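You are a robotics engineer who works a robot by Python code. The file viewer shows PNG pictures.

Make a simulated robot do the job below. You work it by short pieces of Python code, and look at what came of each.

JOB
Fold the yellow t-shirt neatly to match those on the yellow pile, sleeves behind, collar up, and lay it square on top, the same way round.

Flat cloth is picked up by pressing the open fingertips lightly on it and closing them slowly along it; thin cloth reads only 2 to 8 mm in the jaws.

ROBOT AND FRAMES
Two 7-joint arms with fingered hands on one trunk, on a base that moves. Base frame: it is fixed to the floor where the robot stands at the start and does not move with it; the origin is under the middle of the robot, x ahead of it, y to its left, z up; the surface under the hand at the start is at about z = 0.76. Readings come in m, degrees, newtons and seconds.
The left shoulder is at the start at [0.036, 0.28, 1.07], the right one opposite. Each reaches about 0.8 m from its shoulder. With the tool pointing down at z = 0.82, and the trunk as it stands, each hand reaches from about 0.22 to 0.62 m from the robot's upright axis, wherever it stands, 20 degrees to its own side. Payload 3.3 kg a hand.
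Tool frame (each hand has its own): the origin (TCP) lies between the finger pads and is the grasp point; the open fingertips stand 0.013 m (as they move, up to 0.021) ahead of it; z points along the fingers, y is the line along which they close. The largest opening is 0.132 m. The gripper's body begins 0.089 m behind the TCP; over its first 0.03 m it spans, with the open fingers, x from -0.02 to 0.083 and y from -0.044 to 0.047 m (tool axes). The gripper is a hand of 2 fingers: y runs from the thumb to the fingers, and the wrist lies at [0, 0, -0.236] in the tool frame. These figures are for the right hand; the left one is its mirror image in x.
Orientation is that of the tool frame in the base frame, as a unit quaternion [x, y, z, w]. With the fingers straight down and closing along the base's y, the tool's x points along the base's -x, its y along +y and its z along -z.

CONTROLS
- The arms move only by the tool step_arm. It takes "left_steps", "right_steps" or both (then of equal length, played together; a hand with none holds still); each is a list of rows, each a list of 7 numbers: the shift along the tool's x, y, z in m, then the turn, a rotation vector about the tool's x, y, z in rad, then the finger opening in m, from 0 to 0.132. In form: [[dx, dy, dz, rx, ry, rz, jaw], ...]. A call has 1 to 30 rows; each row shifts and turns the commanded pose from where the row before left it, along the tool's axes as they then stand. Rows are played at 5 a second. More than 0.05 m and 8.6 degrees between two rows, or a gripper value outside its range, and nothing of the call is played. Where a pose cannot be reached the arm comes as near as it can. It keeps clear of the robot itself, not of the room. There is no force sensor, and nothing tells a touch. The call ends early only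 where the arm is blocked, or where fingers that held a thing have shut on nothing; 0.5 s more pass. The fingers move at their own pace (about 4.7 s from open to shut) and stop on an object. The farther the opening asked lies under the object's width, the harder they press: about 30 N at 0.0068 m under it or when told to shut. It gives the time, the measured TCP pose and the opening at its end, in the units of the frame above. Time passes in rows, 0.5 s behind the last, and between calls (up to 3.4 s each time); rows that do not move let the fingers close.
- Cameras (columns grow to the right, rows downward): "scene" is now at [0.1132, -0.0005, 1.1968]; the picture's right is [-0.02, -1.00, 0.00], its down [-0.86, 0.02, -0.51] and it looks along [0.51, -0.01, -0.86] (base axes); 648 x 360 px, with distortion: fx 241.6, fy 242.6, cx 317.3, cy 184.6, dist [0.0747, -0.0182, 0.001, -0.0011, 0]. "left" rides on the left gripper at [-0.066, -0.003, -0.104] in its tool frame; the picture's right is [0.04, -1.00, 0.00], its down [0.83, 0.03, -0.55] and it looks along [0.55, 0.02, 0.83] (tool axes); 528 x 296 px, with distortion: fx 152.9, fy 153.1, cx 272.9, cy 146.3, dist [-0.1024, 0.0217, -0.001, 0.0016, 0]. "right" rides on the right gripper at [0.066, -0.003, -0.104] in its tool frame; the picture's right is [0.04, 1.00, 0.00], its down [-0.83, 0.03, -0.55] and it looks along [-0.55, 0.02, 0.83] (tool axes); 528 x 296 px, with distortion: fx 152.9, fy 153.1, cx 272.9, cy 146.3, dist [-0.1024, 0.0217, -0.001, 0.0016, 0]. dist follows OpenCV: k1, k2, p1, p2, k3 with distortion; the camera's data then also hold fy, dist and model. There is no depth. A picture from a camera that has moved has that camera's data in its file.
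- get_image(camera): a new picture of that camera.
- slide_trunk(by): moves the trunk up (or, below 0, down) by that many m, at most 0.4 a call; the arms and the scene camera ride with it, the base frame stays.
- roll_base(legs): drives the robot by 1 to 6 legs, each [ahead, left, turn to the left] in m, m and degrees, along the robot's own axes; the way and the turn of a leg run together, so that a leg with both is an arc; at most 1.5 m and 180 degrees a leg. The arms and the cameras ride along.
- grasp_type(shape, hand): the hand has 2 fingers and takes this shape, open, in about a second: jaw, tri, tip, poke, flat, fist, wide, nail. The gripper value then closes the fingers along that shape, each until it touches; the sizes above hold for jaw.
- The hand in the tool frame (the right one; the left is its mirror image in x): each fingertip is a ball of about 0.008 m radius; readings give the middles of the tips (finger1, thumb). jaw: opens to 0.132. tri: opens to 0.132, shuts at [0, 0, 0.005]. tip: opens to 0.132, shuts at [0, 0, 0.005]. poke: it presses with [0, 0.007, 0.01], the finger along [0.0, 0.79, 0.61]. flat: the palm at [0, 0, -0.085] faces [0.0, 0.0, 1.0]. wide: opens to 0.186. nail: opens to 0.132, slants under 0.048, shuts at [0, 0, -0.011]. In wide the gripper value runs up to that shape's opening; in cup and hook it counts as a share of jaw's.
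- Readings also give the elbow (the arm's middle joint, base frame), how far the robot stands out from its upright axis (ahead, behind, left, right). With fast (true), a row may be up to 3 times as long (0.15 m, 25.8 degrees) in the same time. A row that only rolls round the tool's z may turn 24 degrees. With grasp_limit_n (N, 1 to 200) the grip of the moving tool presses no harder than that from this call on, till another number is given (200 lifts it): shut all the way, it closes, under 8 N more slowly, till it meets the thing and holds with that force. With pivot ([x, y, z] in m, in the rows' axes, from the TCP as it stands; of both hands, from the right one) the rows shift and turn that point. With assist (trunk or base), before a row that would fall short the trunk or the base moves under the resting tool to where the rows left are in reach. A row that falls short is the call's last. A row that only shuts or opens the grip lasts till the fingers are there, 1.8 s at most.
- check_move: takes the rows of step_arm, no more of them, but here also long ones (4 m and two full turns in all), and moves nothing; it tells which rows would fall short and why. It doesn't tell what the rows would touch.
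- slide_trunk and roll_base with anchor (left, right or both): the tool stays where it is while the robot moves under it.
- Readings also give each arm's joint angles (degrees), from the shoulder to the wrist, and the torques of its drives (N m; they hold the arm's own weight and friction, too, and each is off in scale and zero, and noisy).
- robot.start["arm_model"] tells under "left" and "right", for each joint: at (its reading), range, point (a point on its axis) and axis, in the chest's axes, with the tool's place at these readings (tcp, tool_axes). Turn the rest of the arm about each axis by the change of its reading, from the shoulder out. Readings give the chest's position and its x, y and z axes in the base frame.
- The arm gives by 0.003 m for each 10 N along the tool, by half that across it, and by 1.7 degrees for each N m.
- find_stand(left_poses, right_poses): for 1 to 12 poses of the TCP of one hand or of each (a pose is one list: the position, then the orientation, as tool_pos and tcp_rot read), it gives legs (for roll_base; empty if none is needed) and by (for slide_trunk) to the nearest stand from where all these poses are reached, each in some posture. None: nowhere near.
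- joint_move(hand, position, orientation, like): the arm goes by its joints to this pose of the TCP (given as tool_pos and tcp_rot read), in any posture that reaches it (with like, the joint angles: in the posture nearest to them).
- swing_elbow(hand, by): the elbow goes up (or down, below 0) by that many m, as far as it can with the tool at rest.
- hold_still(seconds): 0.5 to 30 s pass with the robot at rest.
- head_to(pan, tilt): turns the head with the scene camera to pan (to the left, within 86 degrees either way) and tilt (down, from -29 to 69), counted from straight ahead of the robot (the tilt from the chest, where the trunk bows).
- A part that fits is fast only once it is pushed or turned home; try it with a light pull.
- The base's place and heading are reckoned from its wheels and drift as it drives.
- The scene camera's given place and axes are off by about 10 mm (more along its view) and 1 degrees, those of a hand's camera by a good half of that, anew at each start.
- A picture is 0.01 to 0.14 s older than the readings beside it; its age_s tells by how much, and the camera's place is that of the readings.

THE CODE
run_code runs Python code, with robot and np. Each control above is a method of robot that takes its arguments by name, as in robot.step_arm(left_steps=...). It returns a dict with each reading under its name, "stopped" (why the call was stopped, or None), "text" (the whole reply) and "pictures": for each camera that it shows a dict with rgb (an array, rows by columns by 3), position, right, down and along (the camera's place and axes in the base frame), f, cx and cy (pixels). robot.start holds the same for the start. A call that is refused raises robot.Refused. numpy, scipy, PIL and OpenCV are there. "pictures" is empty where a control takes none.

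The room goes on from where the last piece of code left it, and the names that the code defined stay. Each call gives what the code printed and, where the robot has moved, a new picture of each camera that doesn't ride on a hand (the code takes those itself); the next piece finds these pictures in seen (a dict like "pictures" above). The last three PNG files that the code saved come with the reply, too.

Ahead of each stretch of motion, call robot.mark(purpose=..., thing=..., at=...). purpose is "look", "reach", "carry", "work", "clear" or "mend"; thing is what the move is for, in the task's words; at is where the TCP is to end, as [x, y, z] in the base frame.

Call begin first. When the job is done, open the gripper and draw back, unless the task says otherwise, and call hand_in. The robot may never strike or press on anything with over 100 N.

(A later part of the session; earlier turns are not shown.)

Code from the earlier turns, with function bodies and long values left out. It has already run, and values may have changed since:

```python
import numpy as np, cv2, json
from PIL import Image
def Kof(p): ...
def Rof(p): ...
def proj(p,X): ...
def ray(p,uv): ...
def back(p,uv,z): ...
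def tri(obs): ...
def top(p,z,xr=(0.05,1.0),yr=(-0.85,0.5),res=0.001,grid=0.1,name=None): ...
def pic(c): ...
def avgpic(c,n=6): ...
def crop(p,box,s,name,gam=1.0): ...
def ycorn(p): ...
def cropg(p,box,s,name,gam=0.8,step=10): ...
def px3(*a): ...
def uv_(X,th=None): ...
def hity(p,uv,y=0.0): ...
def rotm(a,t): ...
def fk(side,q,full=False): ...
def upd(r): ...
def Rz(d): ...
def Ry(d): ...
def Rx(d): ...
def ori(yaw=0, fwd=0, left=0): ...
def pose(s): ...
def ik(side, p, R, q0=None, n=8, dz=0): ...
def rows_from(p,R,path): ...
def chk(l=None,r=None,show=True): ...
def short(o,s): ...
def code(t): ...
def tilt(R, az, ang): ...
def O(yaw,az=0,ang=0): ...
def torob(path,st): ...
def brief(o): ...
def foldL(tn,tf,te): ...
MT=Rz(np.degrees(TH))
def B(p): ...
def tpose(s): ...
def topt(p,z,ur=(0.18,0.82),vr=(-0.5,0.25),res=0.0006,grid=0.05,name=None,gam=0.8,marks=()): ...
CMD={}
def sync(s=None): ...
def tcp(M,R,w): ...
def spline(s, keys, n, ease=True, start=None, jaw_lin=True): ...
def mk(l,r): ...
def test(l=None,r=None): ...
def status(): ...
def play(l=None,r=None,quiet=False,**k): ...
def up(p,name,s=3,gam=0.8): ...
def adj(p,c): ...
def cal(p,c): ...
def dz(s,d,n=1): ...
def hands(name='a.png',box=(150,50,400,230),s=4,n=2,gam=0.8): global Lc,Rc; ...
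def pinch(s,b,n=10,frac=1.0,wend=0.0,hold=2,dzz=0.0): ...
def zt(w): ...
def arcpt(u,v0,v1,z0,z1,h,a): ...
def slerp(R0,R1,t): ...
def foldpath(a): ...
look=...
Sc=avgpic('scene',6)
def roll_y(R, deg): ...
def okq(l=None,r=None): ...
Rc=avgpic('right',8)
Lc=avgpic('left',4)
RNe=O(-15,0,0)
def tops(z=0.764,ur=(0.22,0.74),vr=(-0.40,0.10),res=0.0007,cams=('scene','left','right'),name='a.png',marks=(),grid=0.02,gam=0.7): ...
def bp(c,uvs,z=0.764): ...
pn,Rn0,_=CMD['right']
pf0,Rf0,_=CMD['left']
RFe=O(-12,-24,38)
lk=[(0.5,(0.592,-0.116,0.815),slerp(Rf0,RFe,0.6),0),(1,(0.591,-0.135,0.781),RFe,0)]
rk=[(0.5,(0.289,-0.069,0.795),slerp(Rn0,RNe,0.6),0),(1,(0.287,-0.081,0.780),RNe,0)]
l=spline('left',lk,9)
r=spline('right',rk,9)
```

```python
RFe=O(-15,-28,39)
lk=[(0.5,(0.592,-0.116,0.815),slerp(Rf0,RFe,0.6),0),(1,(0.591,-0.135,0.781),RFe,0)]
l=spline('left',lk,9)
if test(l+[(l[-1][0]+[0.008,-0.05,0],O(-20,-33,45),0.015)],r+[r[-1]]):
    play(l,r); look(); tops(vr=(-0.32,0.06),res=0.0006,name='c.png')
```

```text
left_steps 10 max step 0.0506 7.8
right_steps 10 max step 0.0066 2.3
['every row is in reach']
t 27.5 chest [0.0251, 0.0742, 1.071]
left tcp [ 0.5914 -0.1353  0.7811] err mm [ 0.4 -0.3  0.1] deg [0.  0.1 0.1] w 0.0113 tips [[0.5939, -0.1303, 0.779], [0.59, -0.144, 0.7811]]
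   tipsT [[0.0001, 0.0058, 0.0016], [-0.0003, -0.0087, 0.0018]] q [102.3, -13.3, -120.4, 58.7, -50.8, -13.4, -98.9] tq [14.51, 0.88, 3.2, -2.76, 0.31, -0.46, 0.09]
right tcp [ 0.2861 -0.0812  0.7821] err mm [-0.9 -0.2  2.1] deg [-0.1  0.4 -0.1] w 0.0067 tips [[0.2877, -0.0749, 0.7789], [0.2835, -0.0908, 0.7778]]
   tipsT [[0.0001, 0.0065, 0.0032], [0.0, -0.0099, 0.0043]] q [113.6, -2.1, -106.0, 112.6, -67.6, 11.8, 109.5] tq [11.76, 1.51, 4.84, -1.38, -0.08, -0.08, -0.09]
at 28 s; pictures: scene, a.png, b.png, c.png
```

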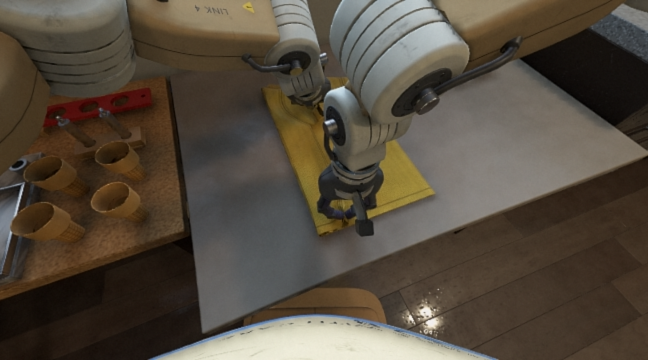

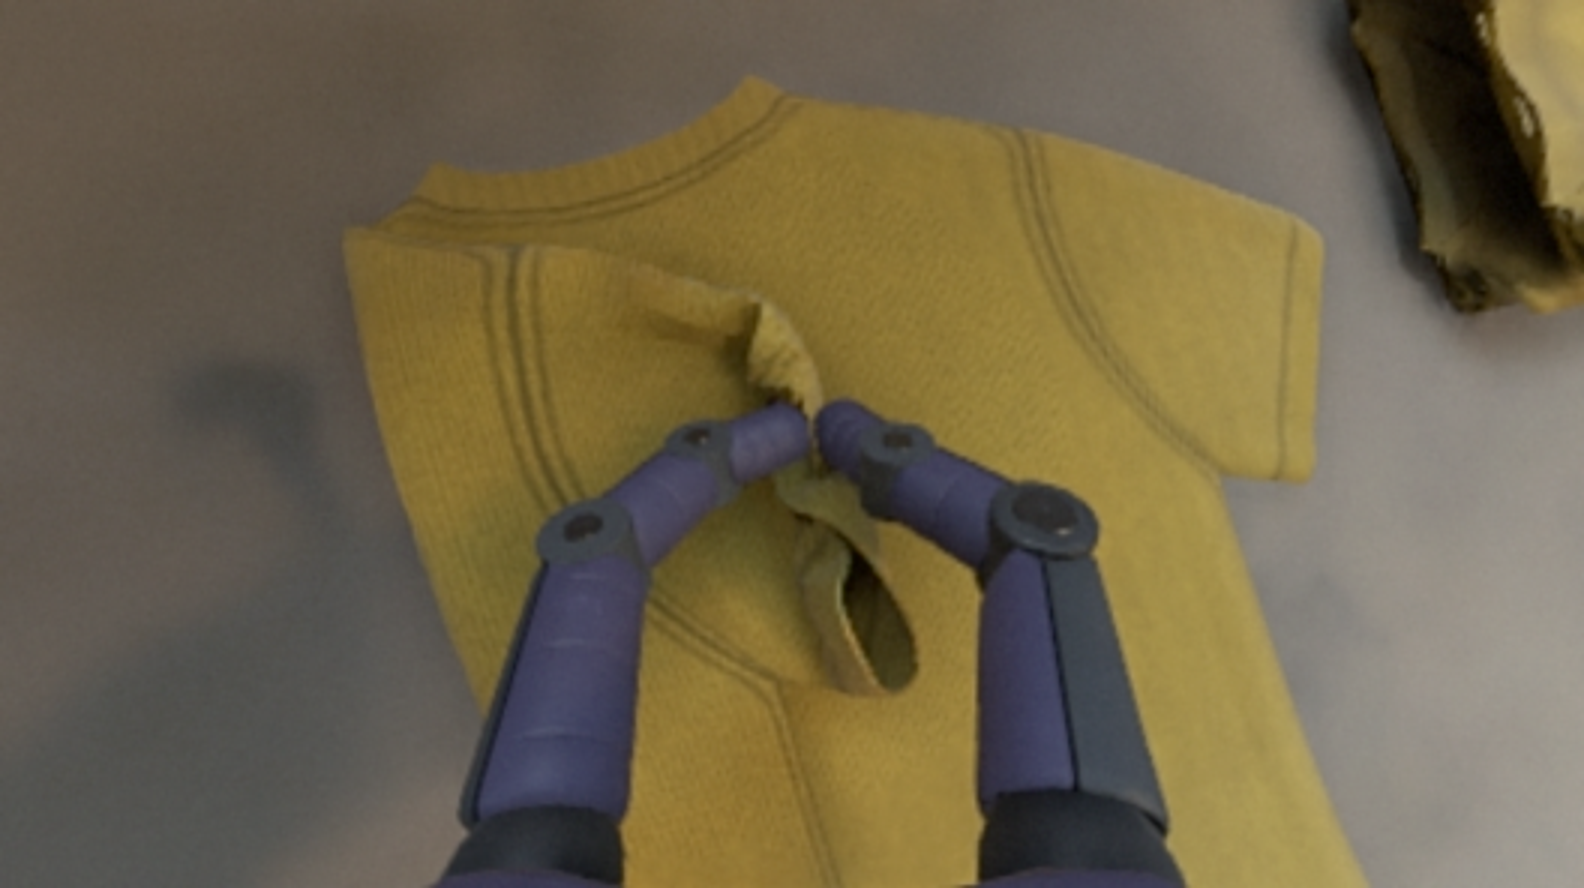

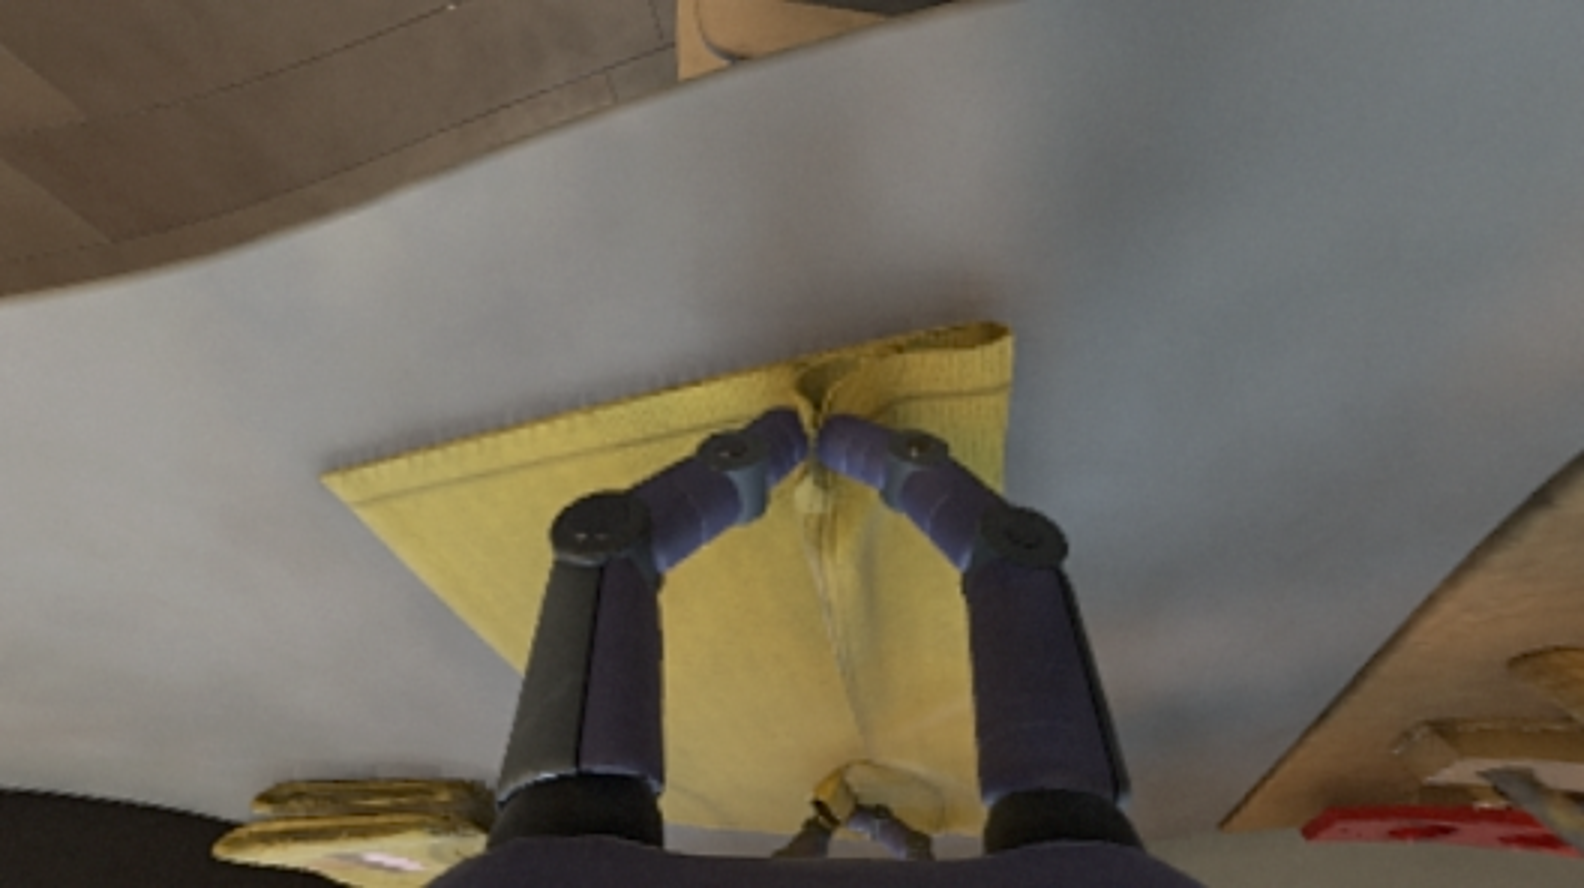

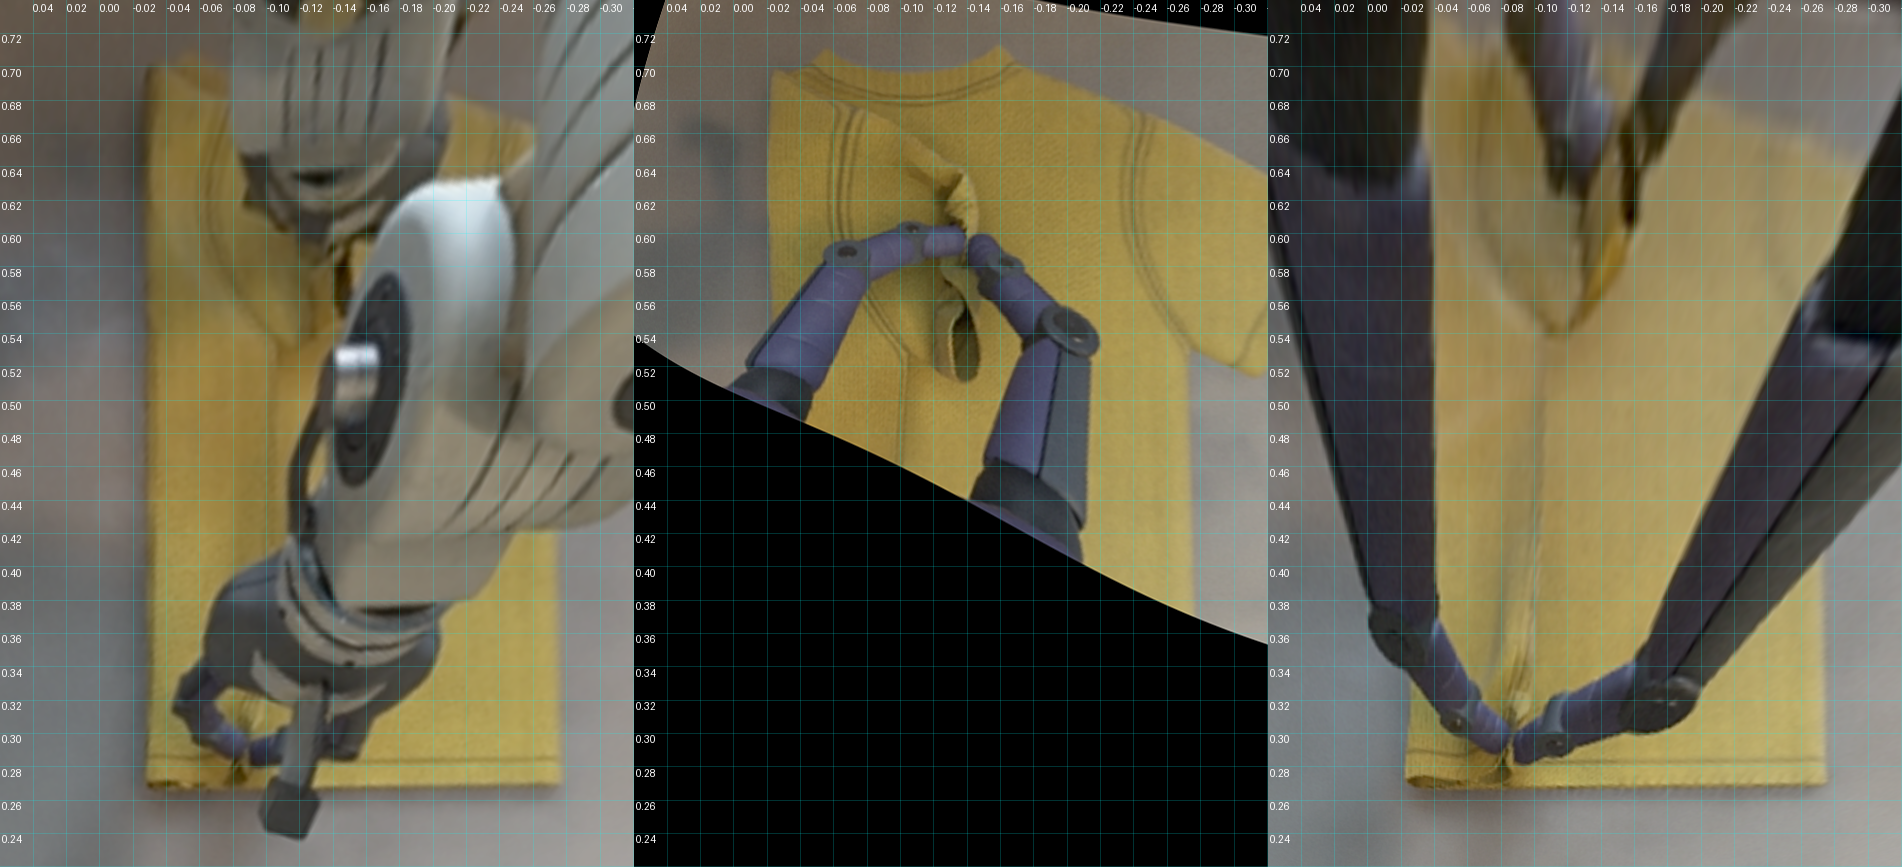

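```python
pn,Rn0,_=CMD['right']; pf0,Rf0,_=CMD['left']
RFs=O(-20,-33,45)
l=spline('left',[(0.3,pf0+[0,-0.006,0],slerp(Rf0,RFs,0.2),0.021),(1,(0.596,-0.18,0.7815),RFs,0.021)],10,ease=False)
r=spline('right',[(0.3,pn+[-0.001,-0.007,0],Rn0,0.021),(0.7,pn+[-0.004,-0.02,0.0],Rn0,0.021),(1,pn+[-0.005,-0.028,0.02],Rn0,0.021)],10,ease=False)
l=[(p,R,0.021) for p,R,j in l]; r=[(p,R,0.021) for p,R,j in r]
if test(l,r):
    robot.mark(purpose='work',thing='stroke the folded left sleeve and hem of the yellow t-shirt flat',at=B(l[-1][0]).tolist())
    play(l,r); look(); tops(vr=(-0.32,0.06),res=0.0006,name='c.png')
```

```text
left_steps 10 max step 0.0078 0.9
right_steps 10 max step 0.0097 0.0
['every row is in reach']
t 30.1 chest [0.0251, 0.074, 1.0707]
left tcp [ 0.5964 -0.1798  0.7814] err mm [ 0.4  0.2 -0.1] deg [ 0.1  0.2 -0.2] w 0.0204 tips [[0.6057, -0.1657, 0.7746], [0.5919, -0.1987, 0.7808]]
   tipsT [[0.0008, 0.0176, 0.0048], [0.0, -0.0187, 0.005]] q [96.5, -16.4, -116.7, 49.6, -44.8, -18.8, -111.4] tq [14.68, 0.01, 2.84, -2.02, 0.62, -0.49, 0.18]
right tcp [ 0.2812 -0.1087  0.8022] err mm [-0.8  0.3  2.2] deg [-0.1  0.4 -0.1] w 0.0216 tips [[0.2862, -0.0908, 0.797], [0.2769, -0.1276, 0.7974]]
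   tipsT [[-0.0002, 0.0186, 0.0051], [-0.0008, -0.0193, 0.0049]] q [116.3, 4.0, -104.5, 117.4, -68.7, 13.9, 108.4] tq [11.63, 1.31, 4.76, -1.58, -0.08, -0.09, -0.05]
at 30 s; pictures: scene, a.png, b.png, c.png
```

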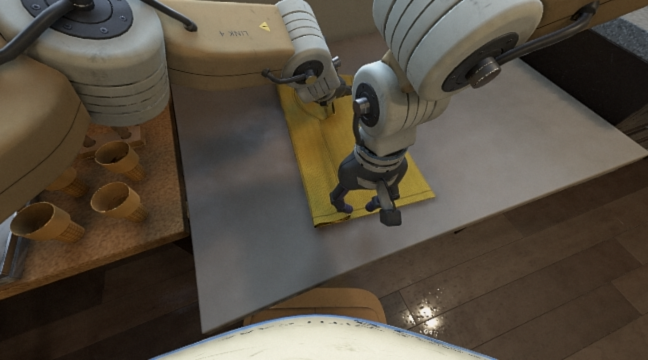

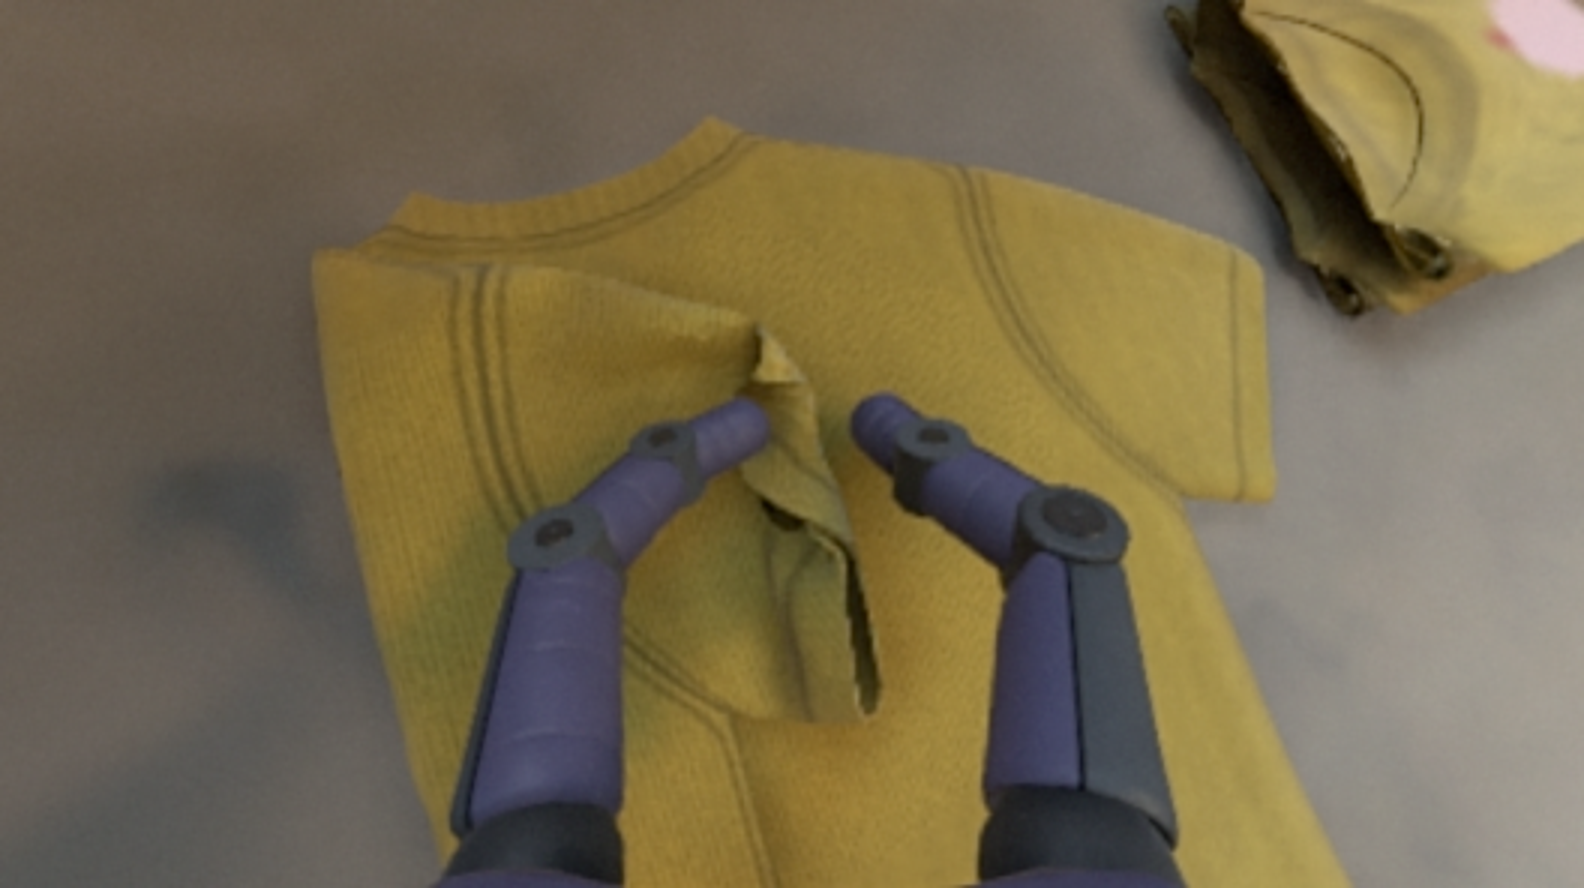

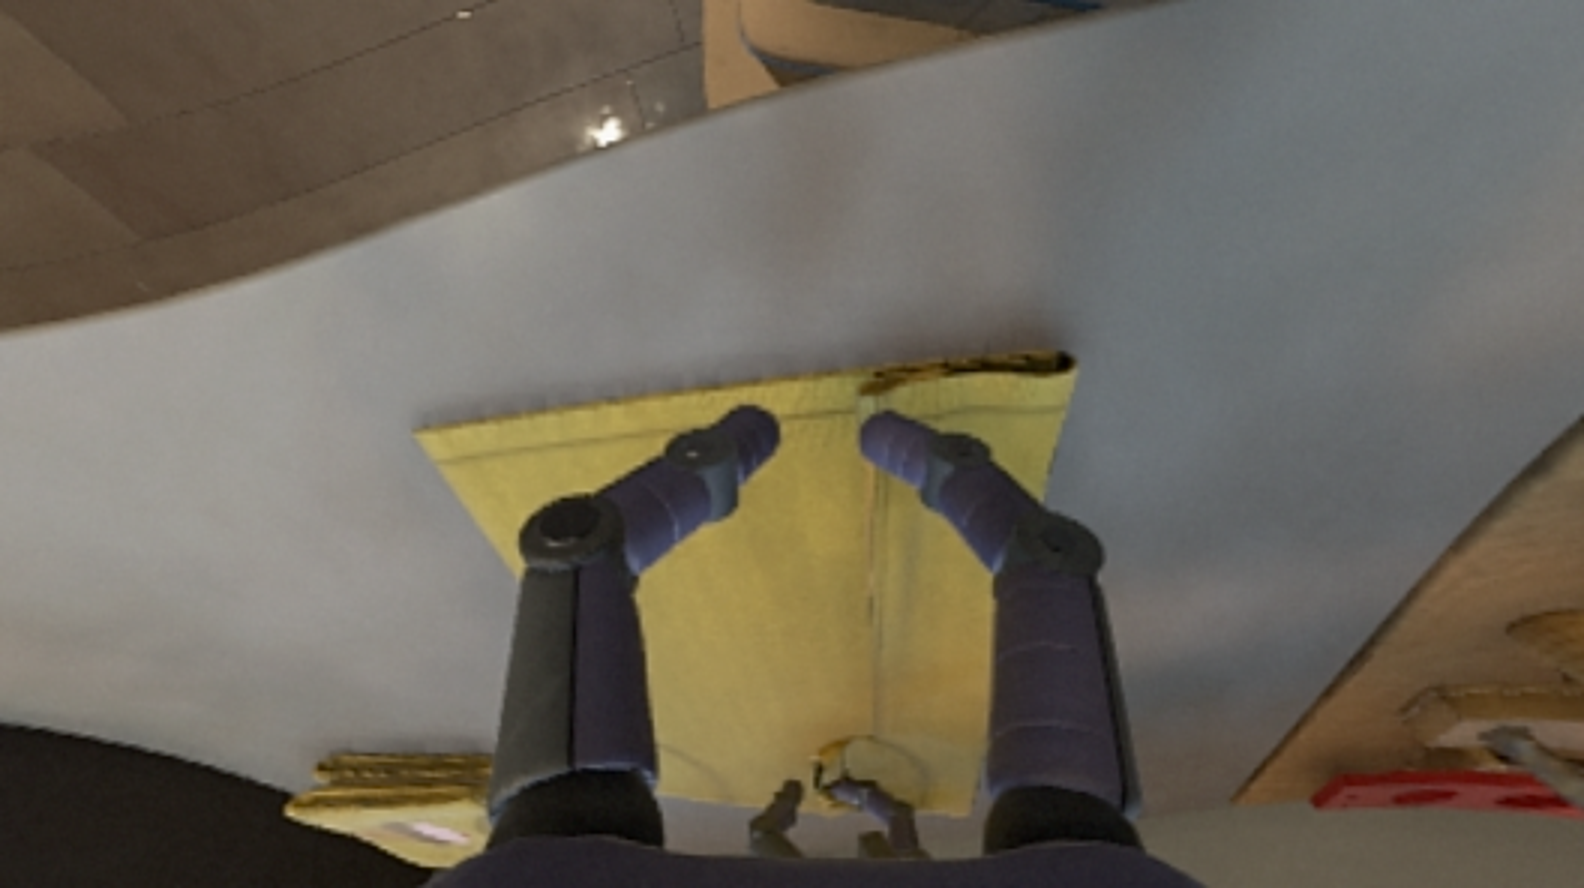

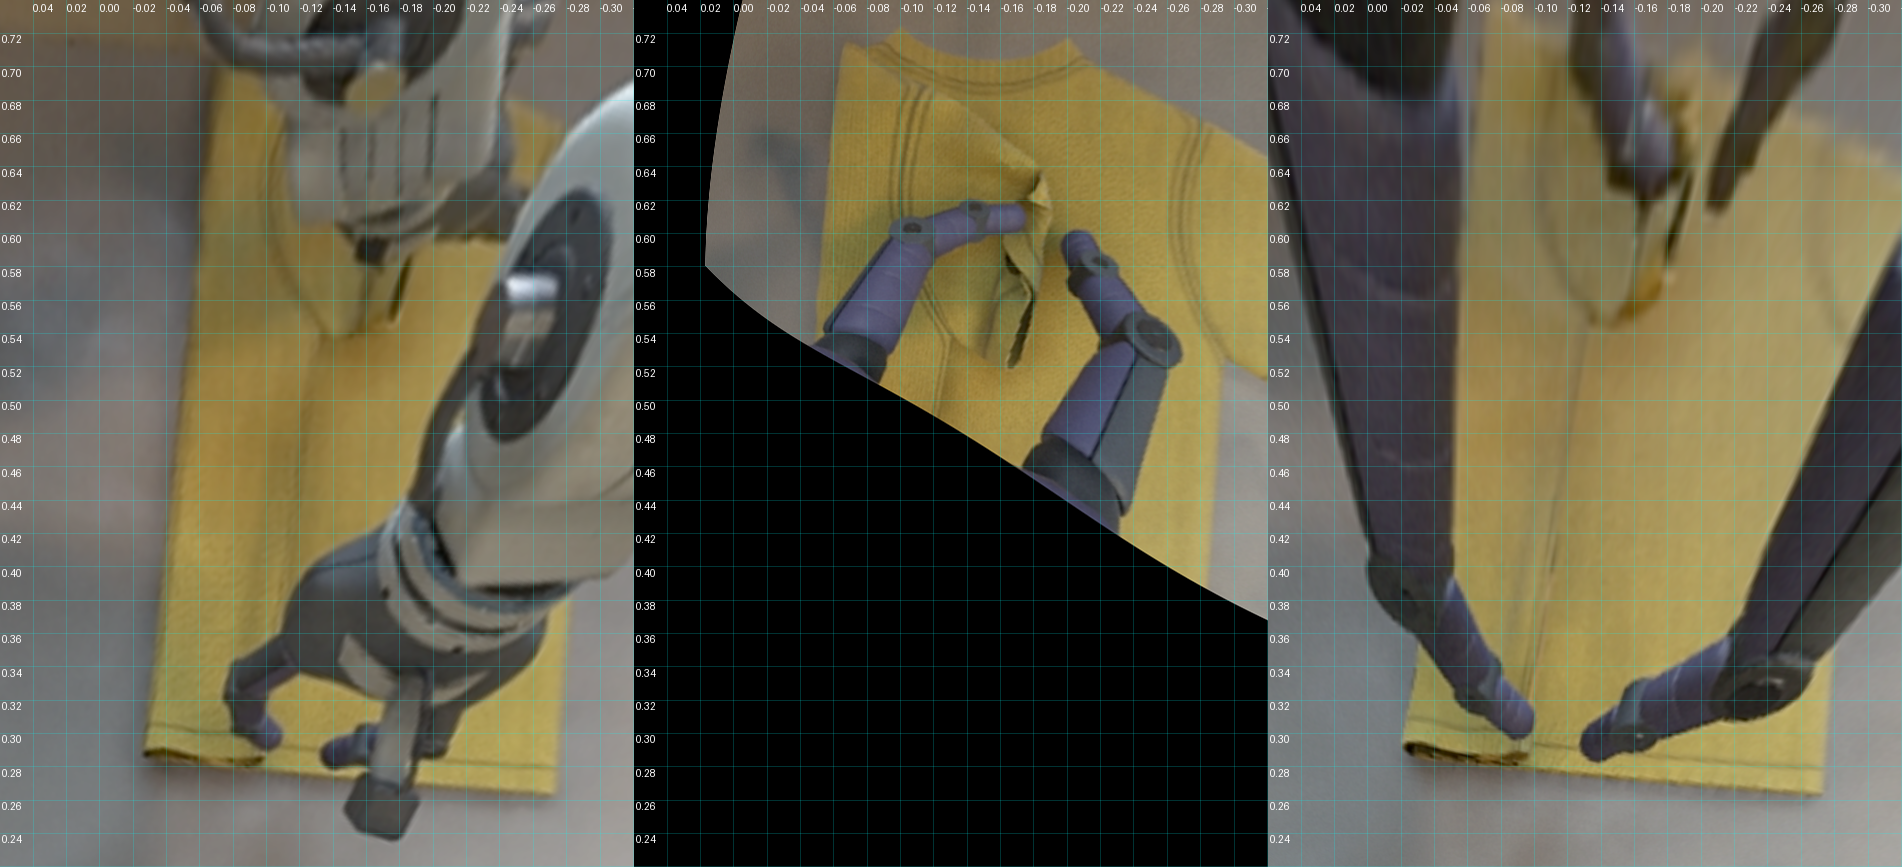

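```python
pn,Rn0,_=CMD['right']; pf0,Rf0,_=CMD['left']
l=spline('left',[(0.3,pf0+[0,-0.001,0.014],Rf0,0.021),(1,pf0+[-0.015,0.01,0.055],Rf0,0.021)],6,ease=False)
r=spline('right',[(1,pn+[0.0,-0.02,0.04],Rn0,0.03)],6)
if test(l,r):
    robot.mark(purpose='clear',thing='folded left side of the yellow t-shirt',at=B(l[-1][0]).tolist())
    play(l,r); look(); tops(vr=(-0.44,0.02),res=0.0007,name='c.png')
```

```text
left_steps 6 max step 0.013 0.0
right_steps 6 max step 0.0094 0.0
['every row is in reach']
t 31.8 chest [0.025, 0.0739, 1.0705]
left tcp [ 0.5813 -0.1701  0.8364] err mm [ 0.3 -0.1 -0.1] deg [-0.1  0.1 -0.2] w 0.0204 tips [[0.5906, -0.156, 0.8296], [0.5768, -0.1889, 0.8359]]
   tipsT [[0.0008, 0.0176, 0.0048], [0.0, -0.0187, 0.005]] q [104.7, -12.2, -111.0, 61.9, -52.9, -20.3, -105.4] tq [15.01, 0.23, 3.82, -2.59, 0.38, -0.4, 0.12]
right tcp [ 0.2816 -0.1288  0.8421] err mm [-0.4  0.2  2.1] deg [-0.1  0.4 -0.1] w 0.029 tips [[0.2867, -0.1076, 0.8377], [0.276, -0.1509, 0.8371]]
   tipsT [[0.0005, 0.0219, 0.0043], [-0.0004, -0.0227, 0.0051]] q [122.5, 9.0, -102.4, 119.2, -69.6, 20.7, 106.0] tq [11.67, 1.87, 5.07, -1.58, -0.14, -0.1, -0.07]
at 32 s; pictures: scene, a.png, b.png, c.png
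```

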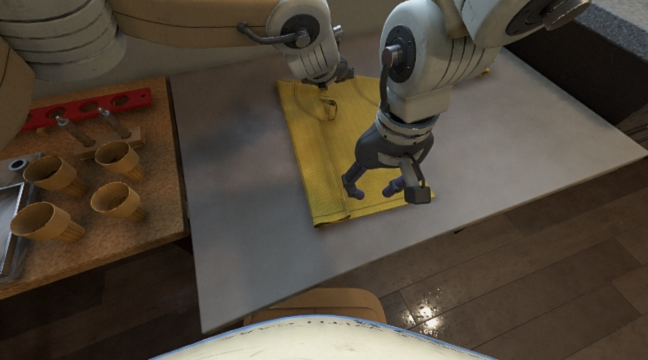

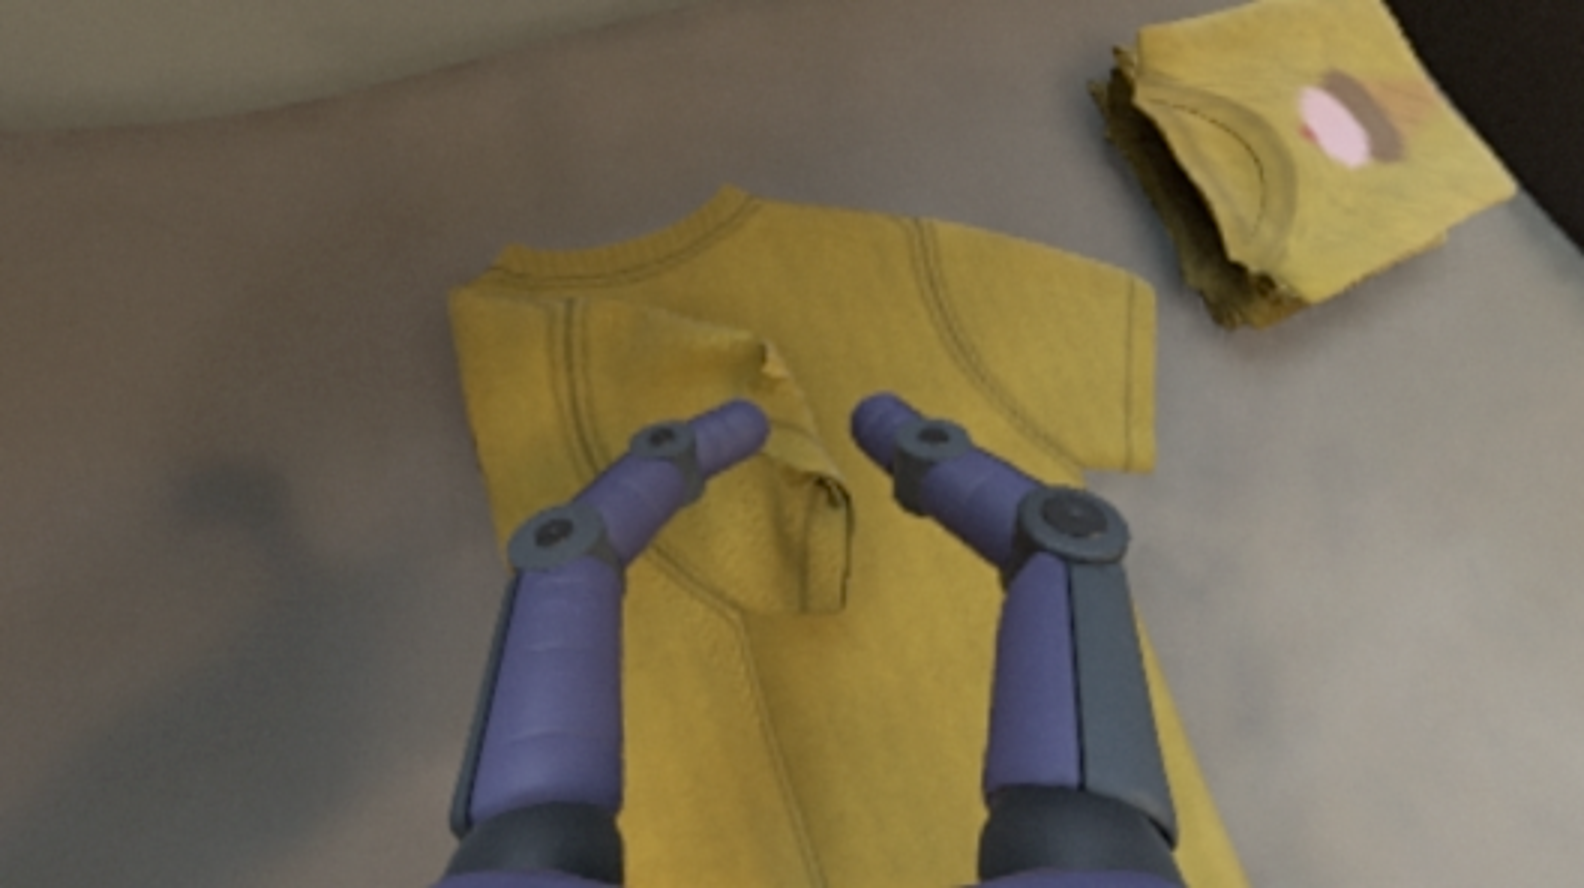

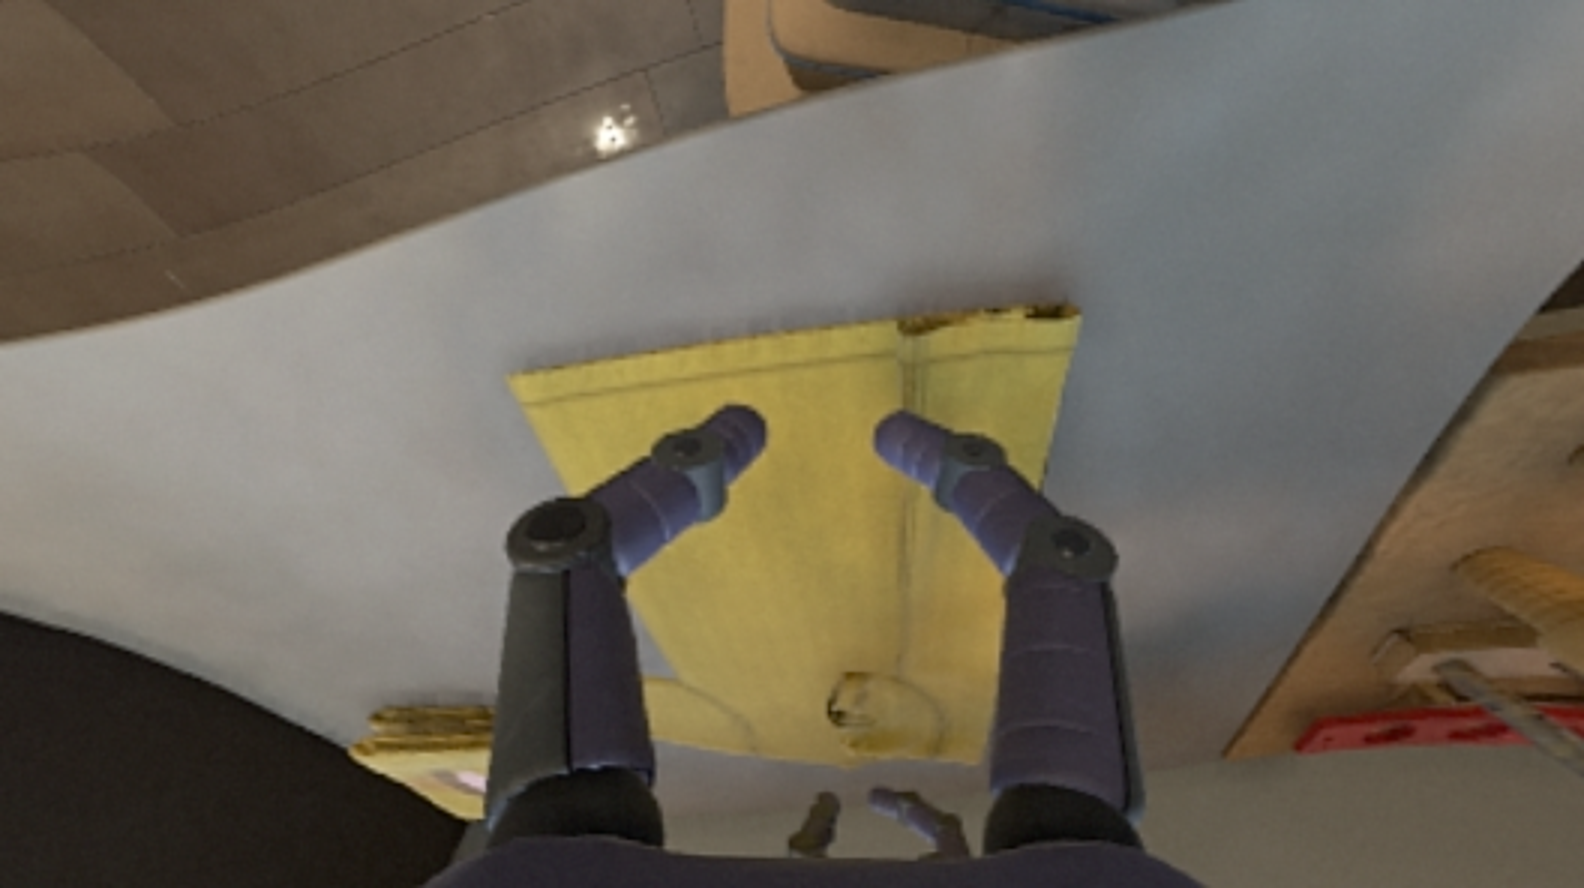

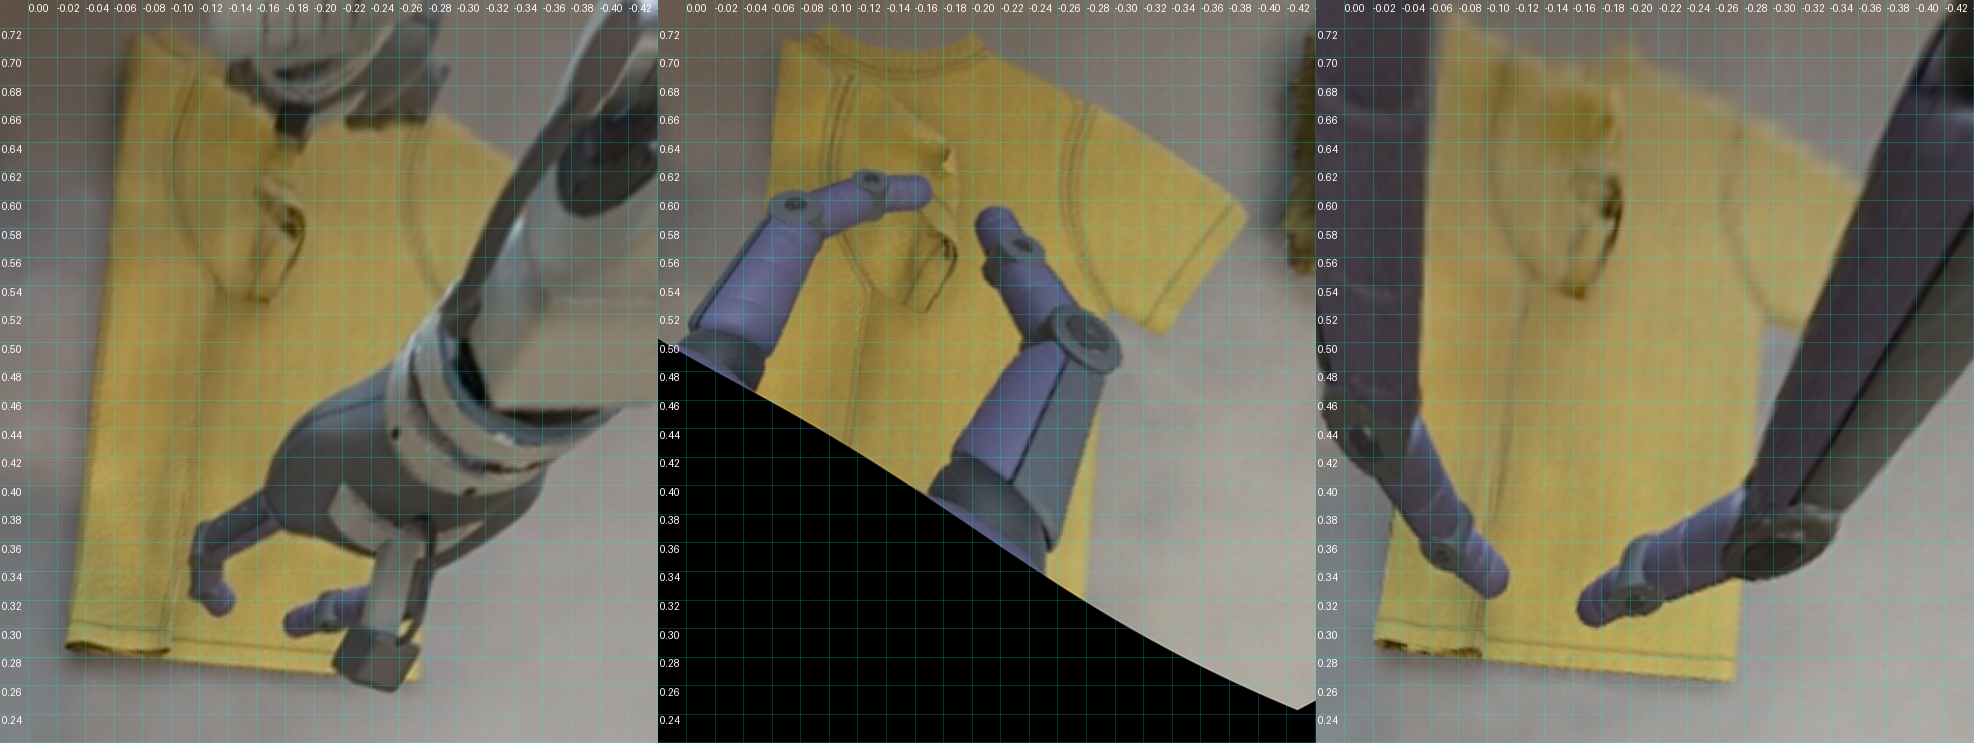

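```python
Sc=avgpic('scene',8);Lc=avgpic('left',8);Rc=avgpic('right',8)
cropg(Lc,(215,95,315,215),10,'a.png',0.7); cropg(Sc,(300,80,355,130),20,'b.png',0.7); cropg(Rc,(255,210,325,270),16,'c.png',0.8)
```

```text
at 32 s; pictures: a.png, b.png, c.png
```

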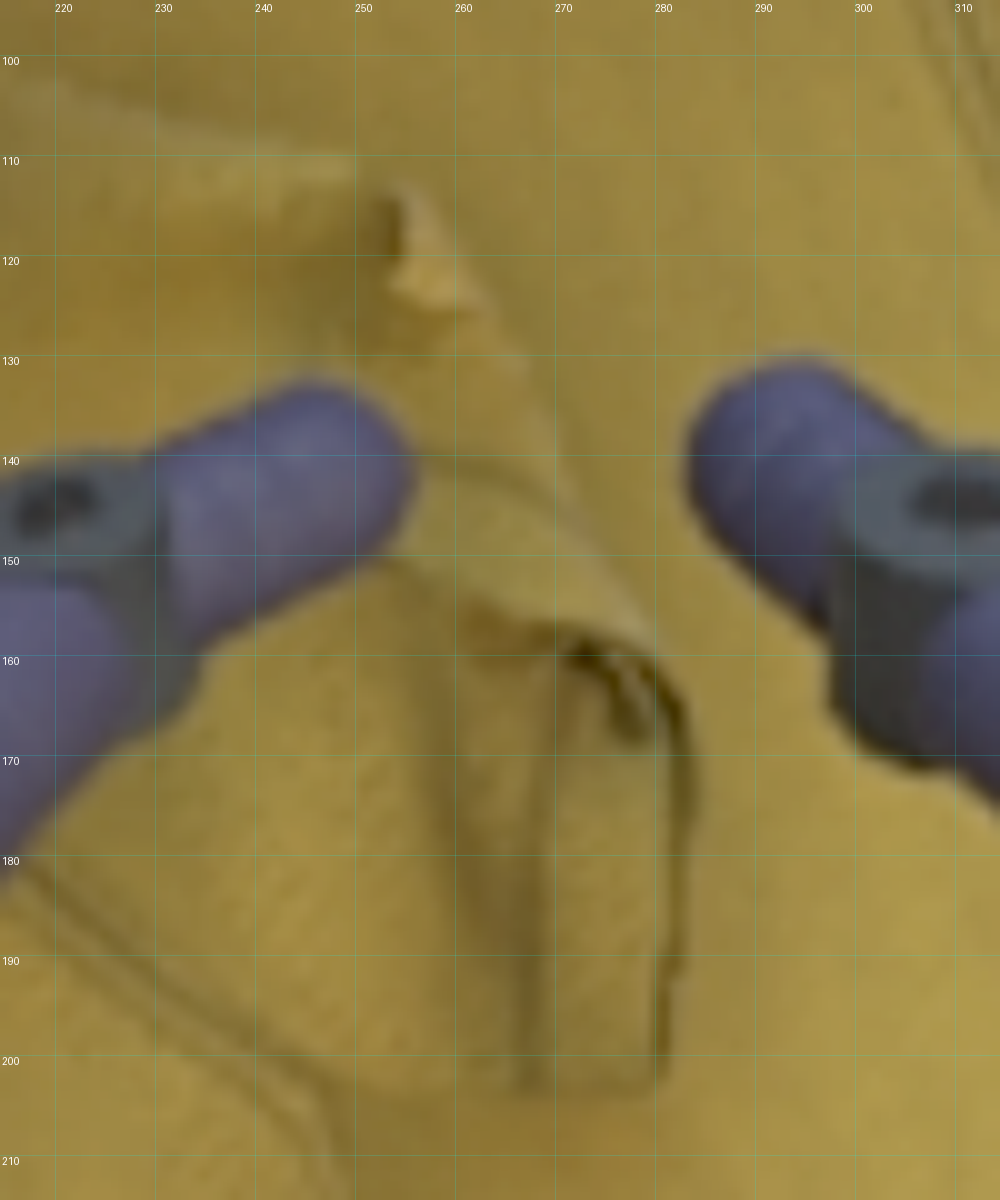

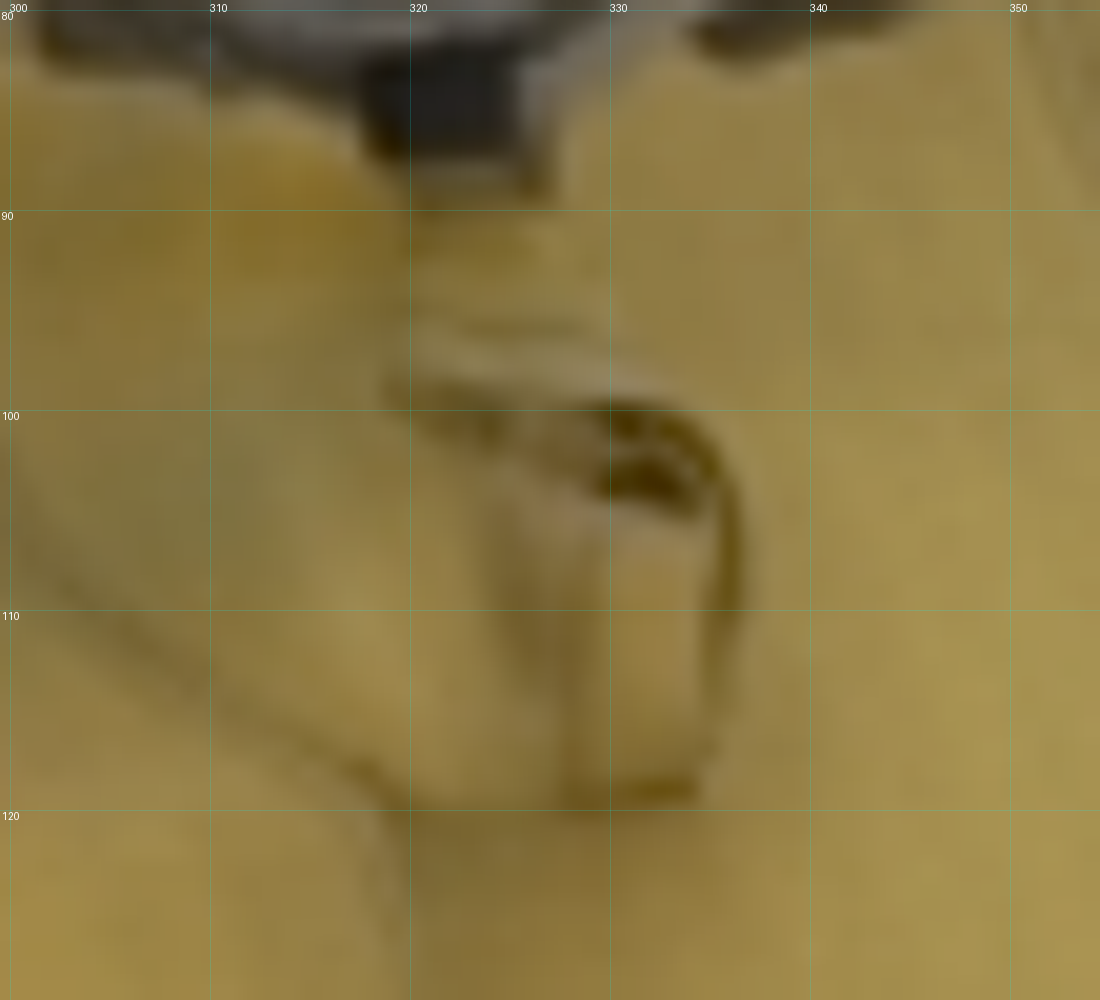

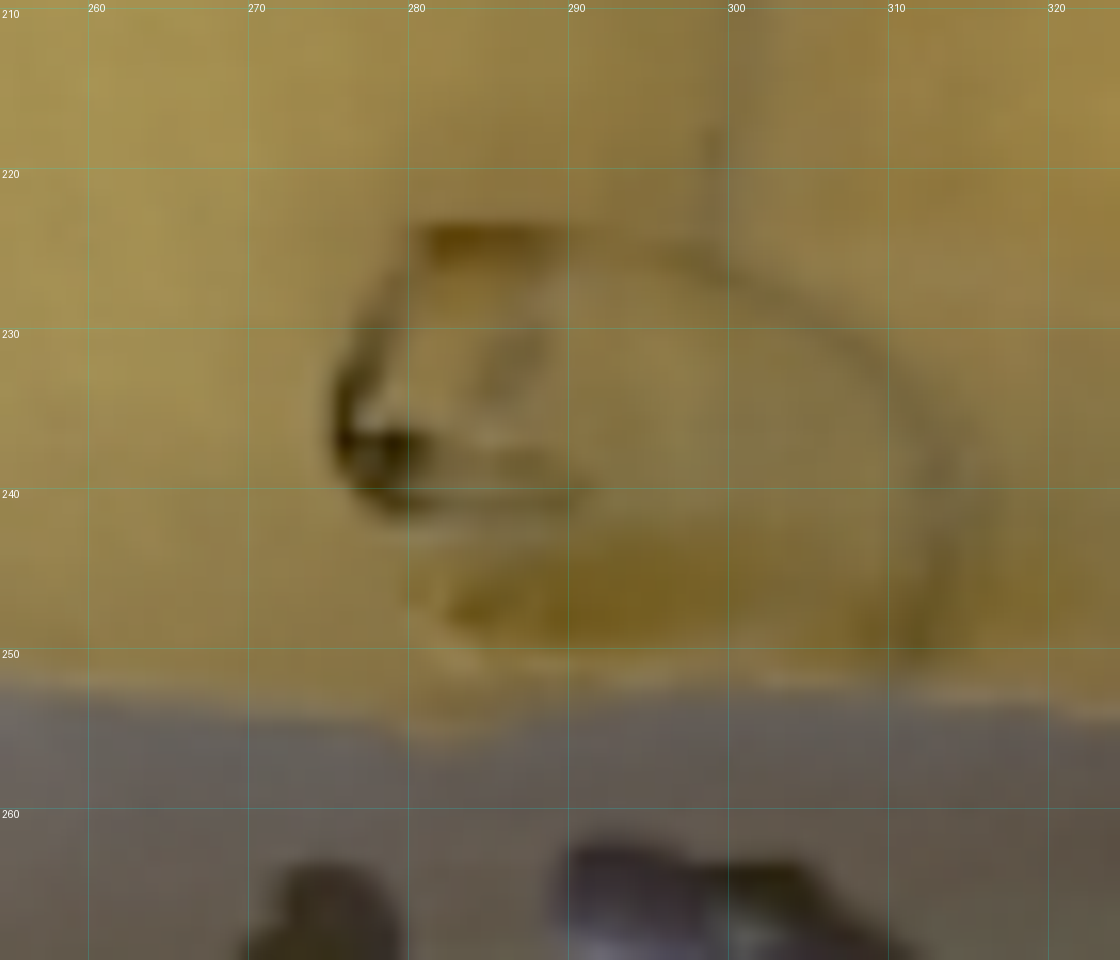

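```python
def T3(*o):
    ob=[(cal({'scene':Sc,'left':Lc,'right':Rc}[c],c),uv) for c,uv in o]
    X,res=tri(ob); return (MT.T@X).round(4),np.round(res,4)
print('tip',T3(('left',(252,149.5)),('scene',(318.5,98.5)),('right',(291.5,240))))
print('roll top',T3(('left',(273,157.5)),('scene',(331,99.7)),('right',(279,241))))
print('cuff corner',T3(('left',(281,203)),('scene',(334.7,119)),('right',(280.5,224))))
print('cuff out',T3(('left',(283.5,170)),('scene',(336.5,106)),('right',(275,235))))
print('pit',T3(('left',(245,203)),('scene',(319,118.8)),('right',(299.5,226))))
print('far kink',T3(('left',(256,123)),('right',(283,250))))
print(bp('left',[(254,112),(264,125),(272,146),(280,159),(250,140)],0.772))
print(bp('left',[px3(449,293),px3(513,244),px3(728,184),px3(1157,285),px3(1156,471),px3(1083,470)],0.763))
print(bp('right',[px3(505,377),px3(1083,312),px3(898,328)],0.764))
```

```text
tip (array([ 0.595 , -0.1565,  0.7738]), array([0.0056, 0.0044, 0.0022]))
roll top (array([ 0.5743, -0.1793,  0.7814]), array([0.0006, 0.0021, 0.0022]))
cuff corner (array([ 0.522 , -0.1666,  0.77  ]), array([0.0003, 0.0008, 0.0007]))
cuff out (array([ 0.5557, -0.1855,  0.7755]), array([0.0005, 0.001 , 0.0013]))
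pit (array([ 0.5394, -0.1297,  0.769 ]), array([0.0012, 0.0025, 0.0014]))
far kink (array([ 0.6177, -0.1791,  0.7841]), array([0.0013, 0.0013]))
[[ 0.6357 -0.1835  0.772 ]
 [ 0.6152 -0.1879  0.772 ]
 [ 0.5873 -0.1857  0.772 ]
 [ 0.5689 -0.1877  0.772 ]
 [ 0.6048 -0.1644  0.772 ]]
[[ 0.7119 -0.0679  0.763 ]
 [ 0.7239 -0.1004  0.763 ]
 [ 0.7176 -0.2016  0.763 ]
 [ 0.5889 -0.3975  0.763 ]
 [ 0.5042 -0.3356  0.763 ]
 [ 0.5229 -0.2971  0.763 ]]
[[ 0.2634 -0.2727  0.764 ]
 [ 0.2916 -0.0189  0.764 ]
 [ 0.2825 -0.0956  0.764 ]]
at 32 s; pictures: none, as the robot has not moved
```

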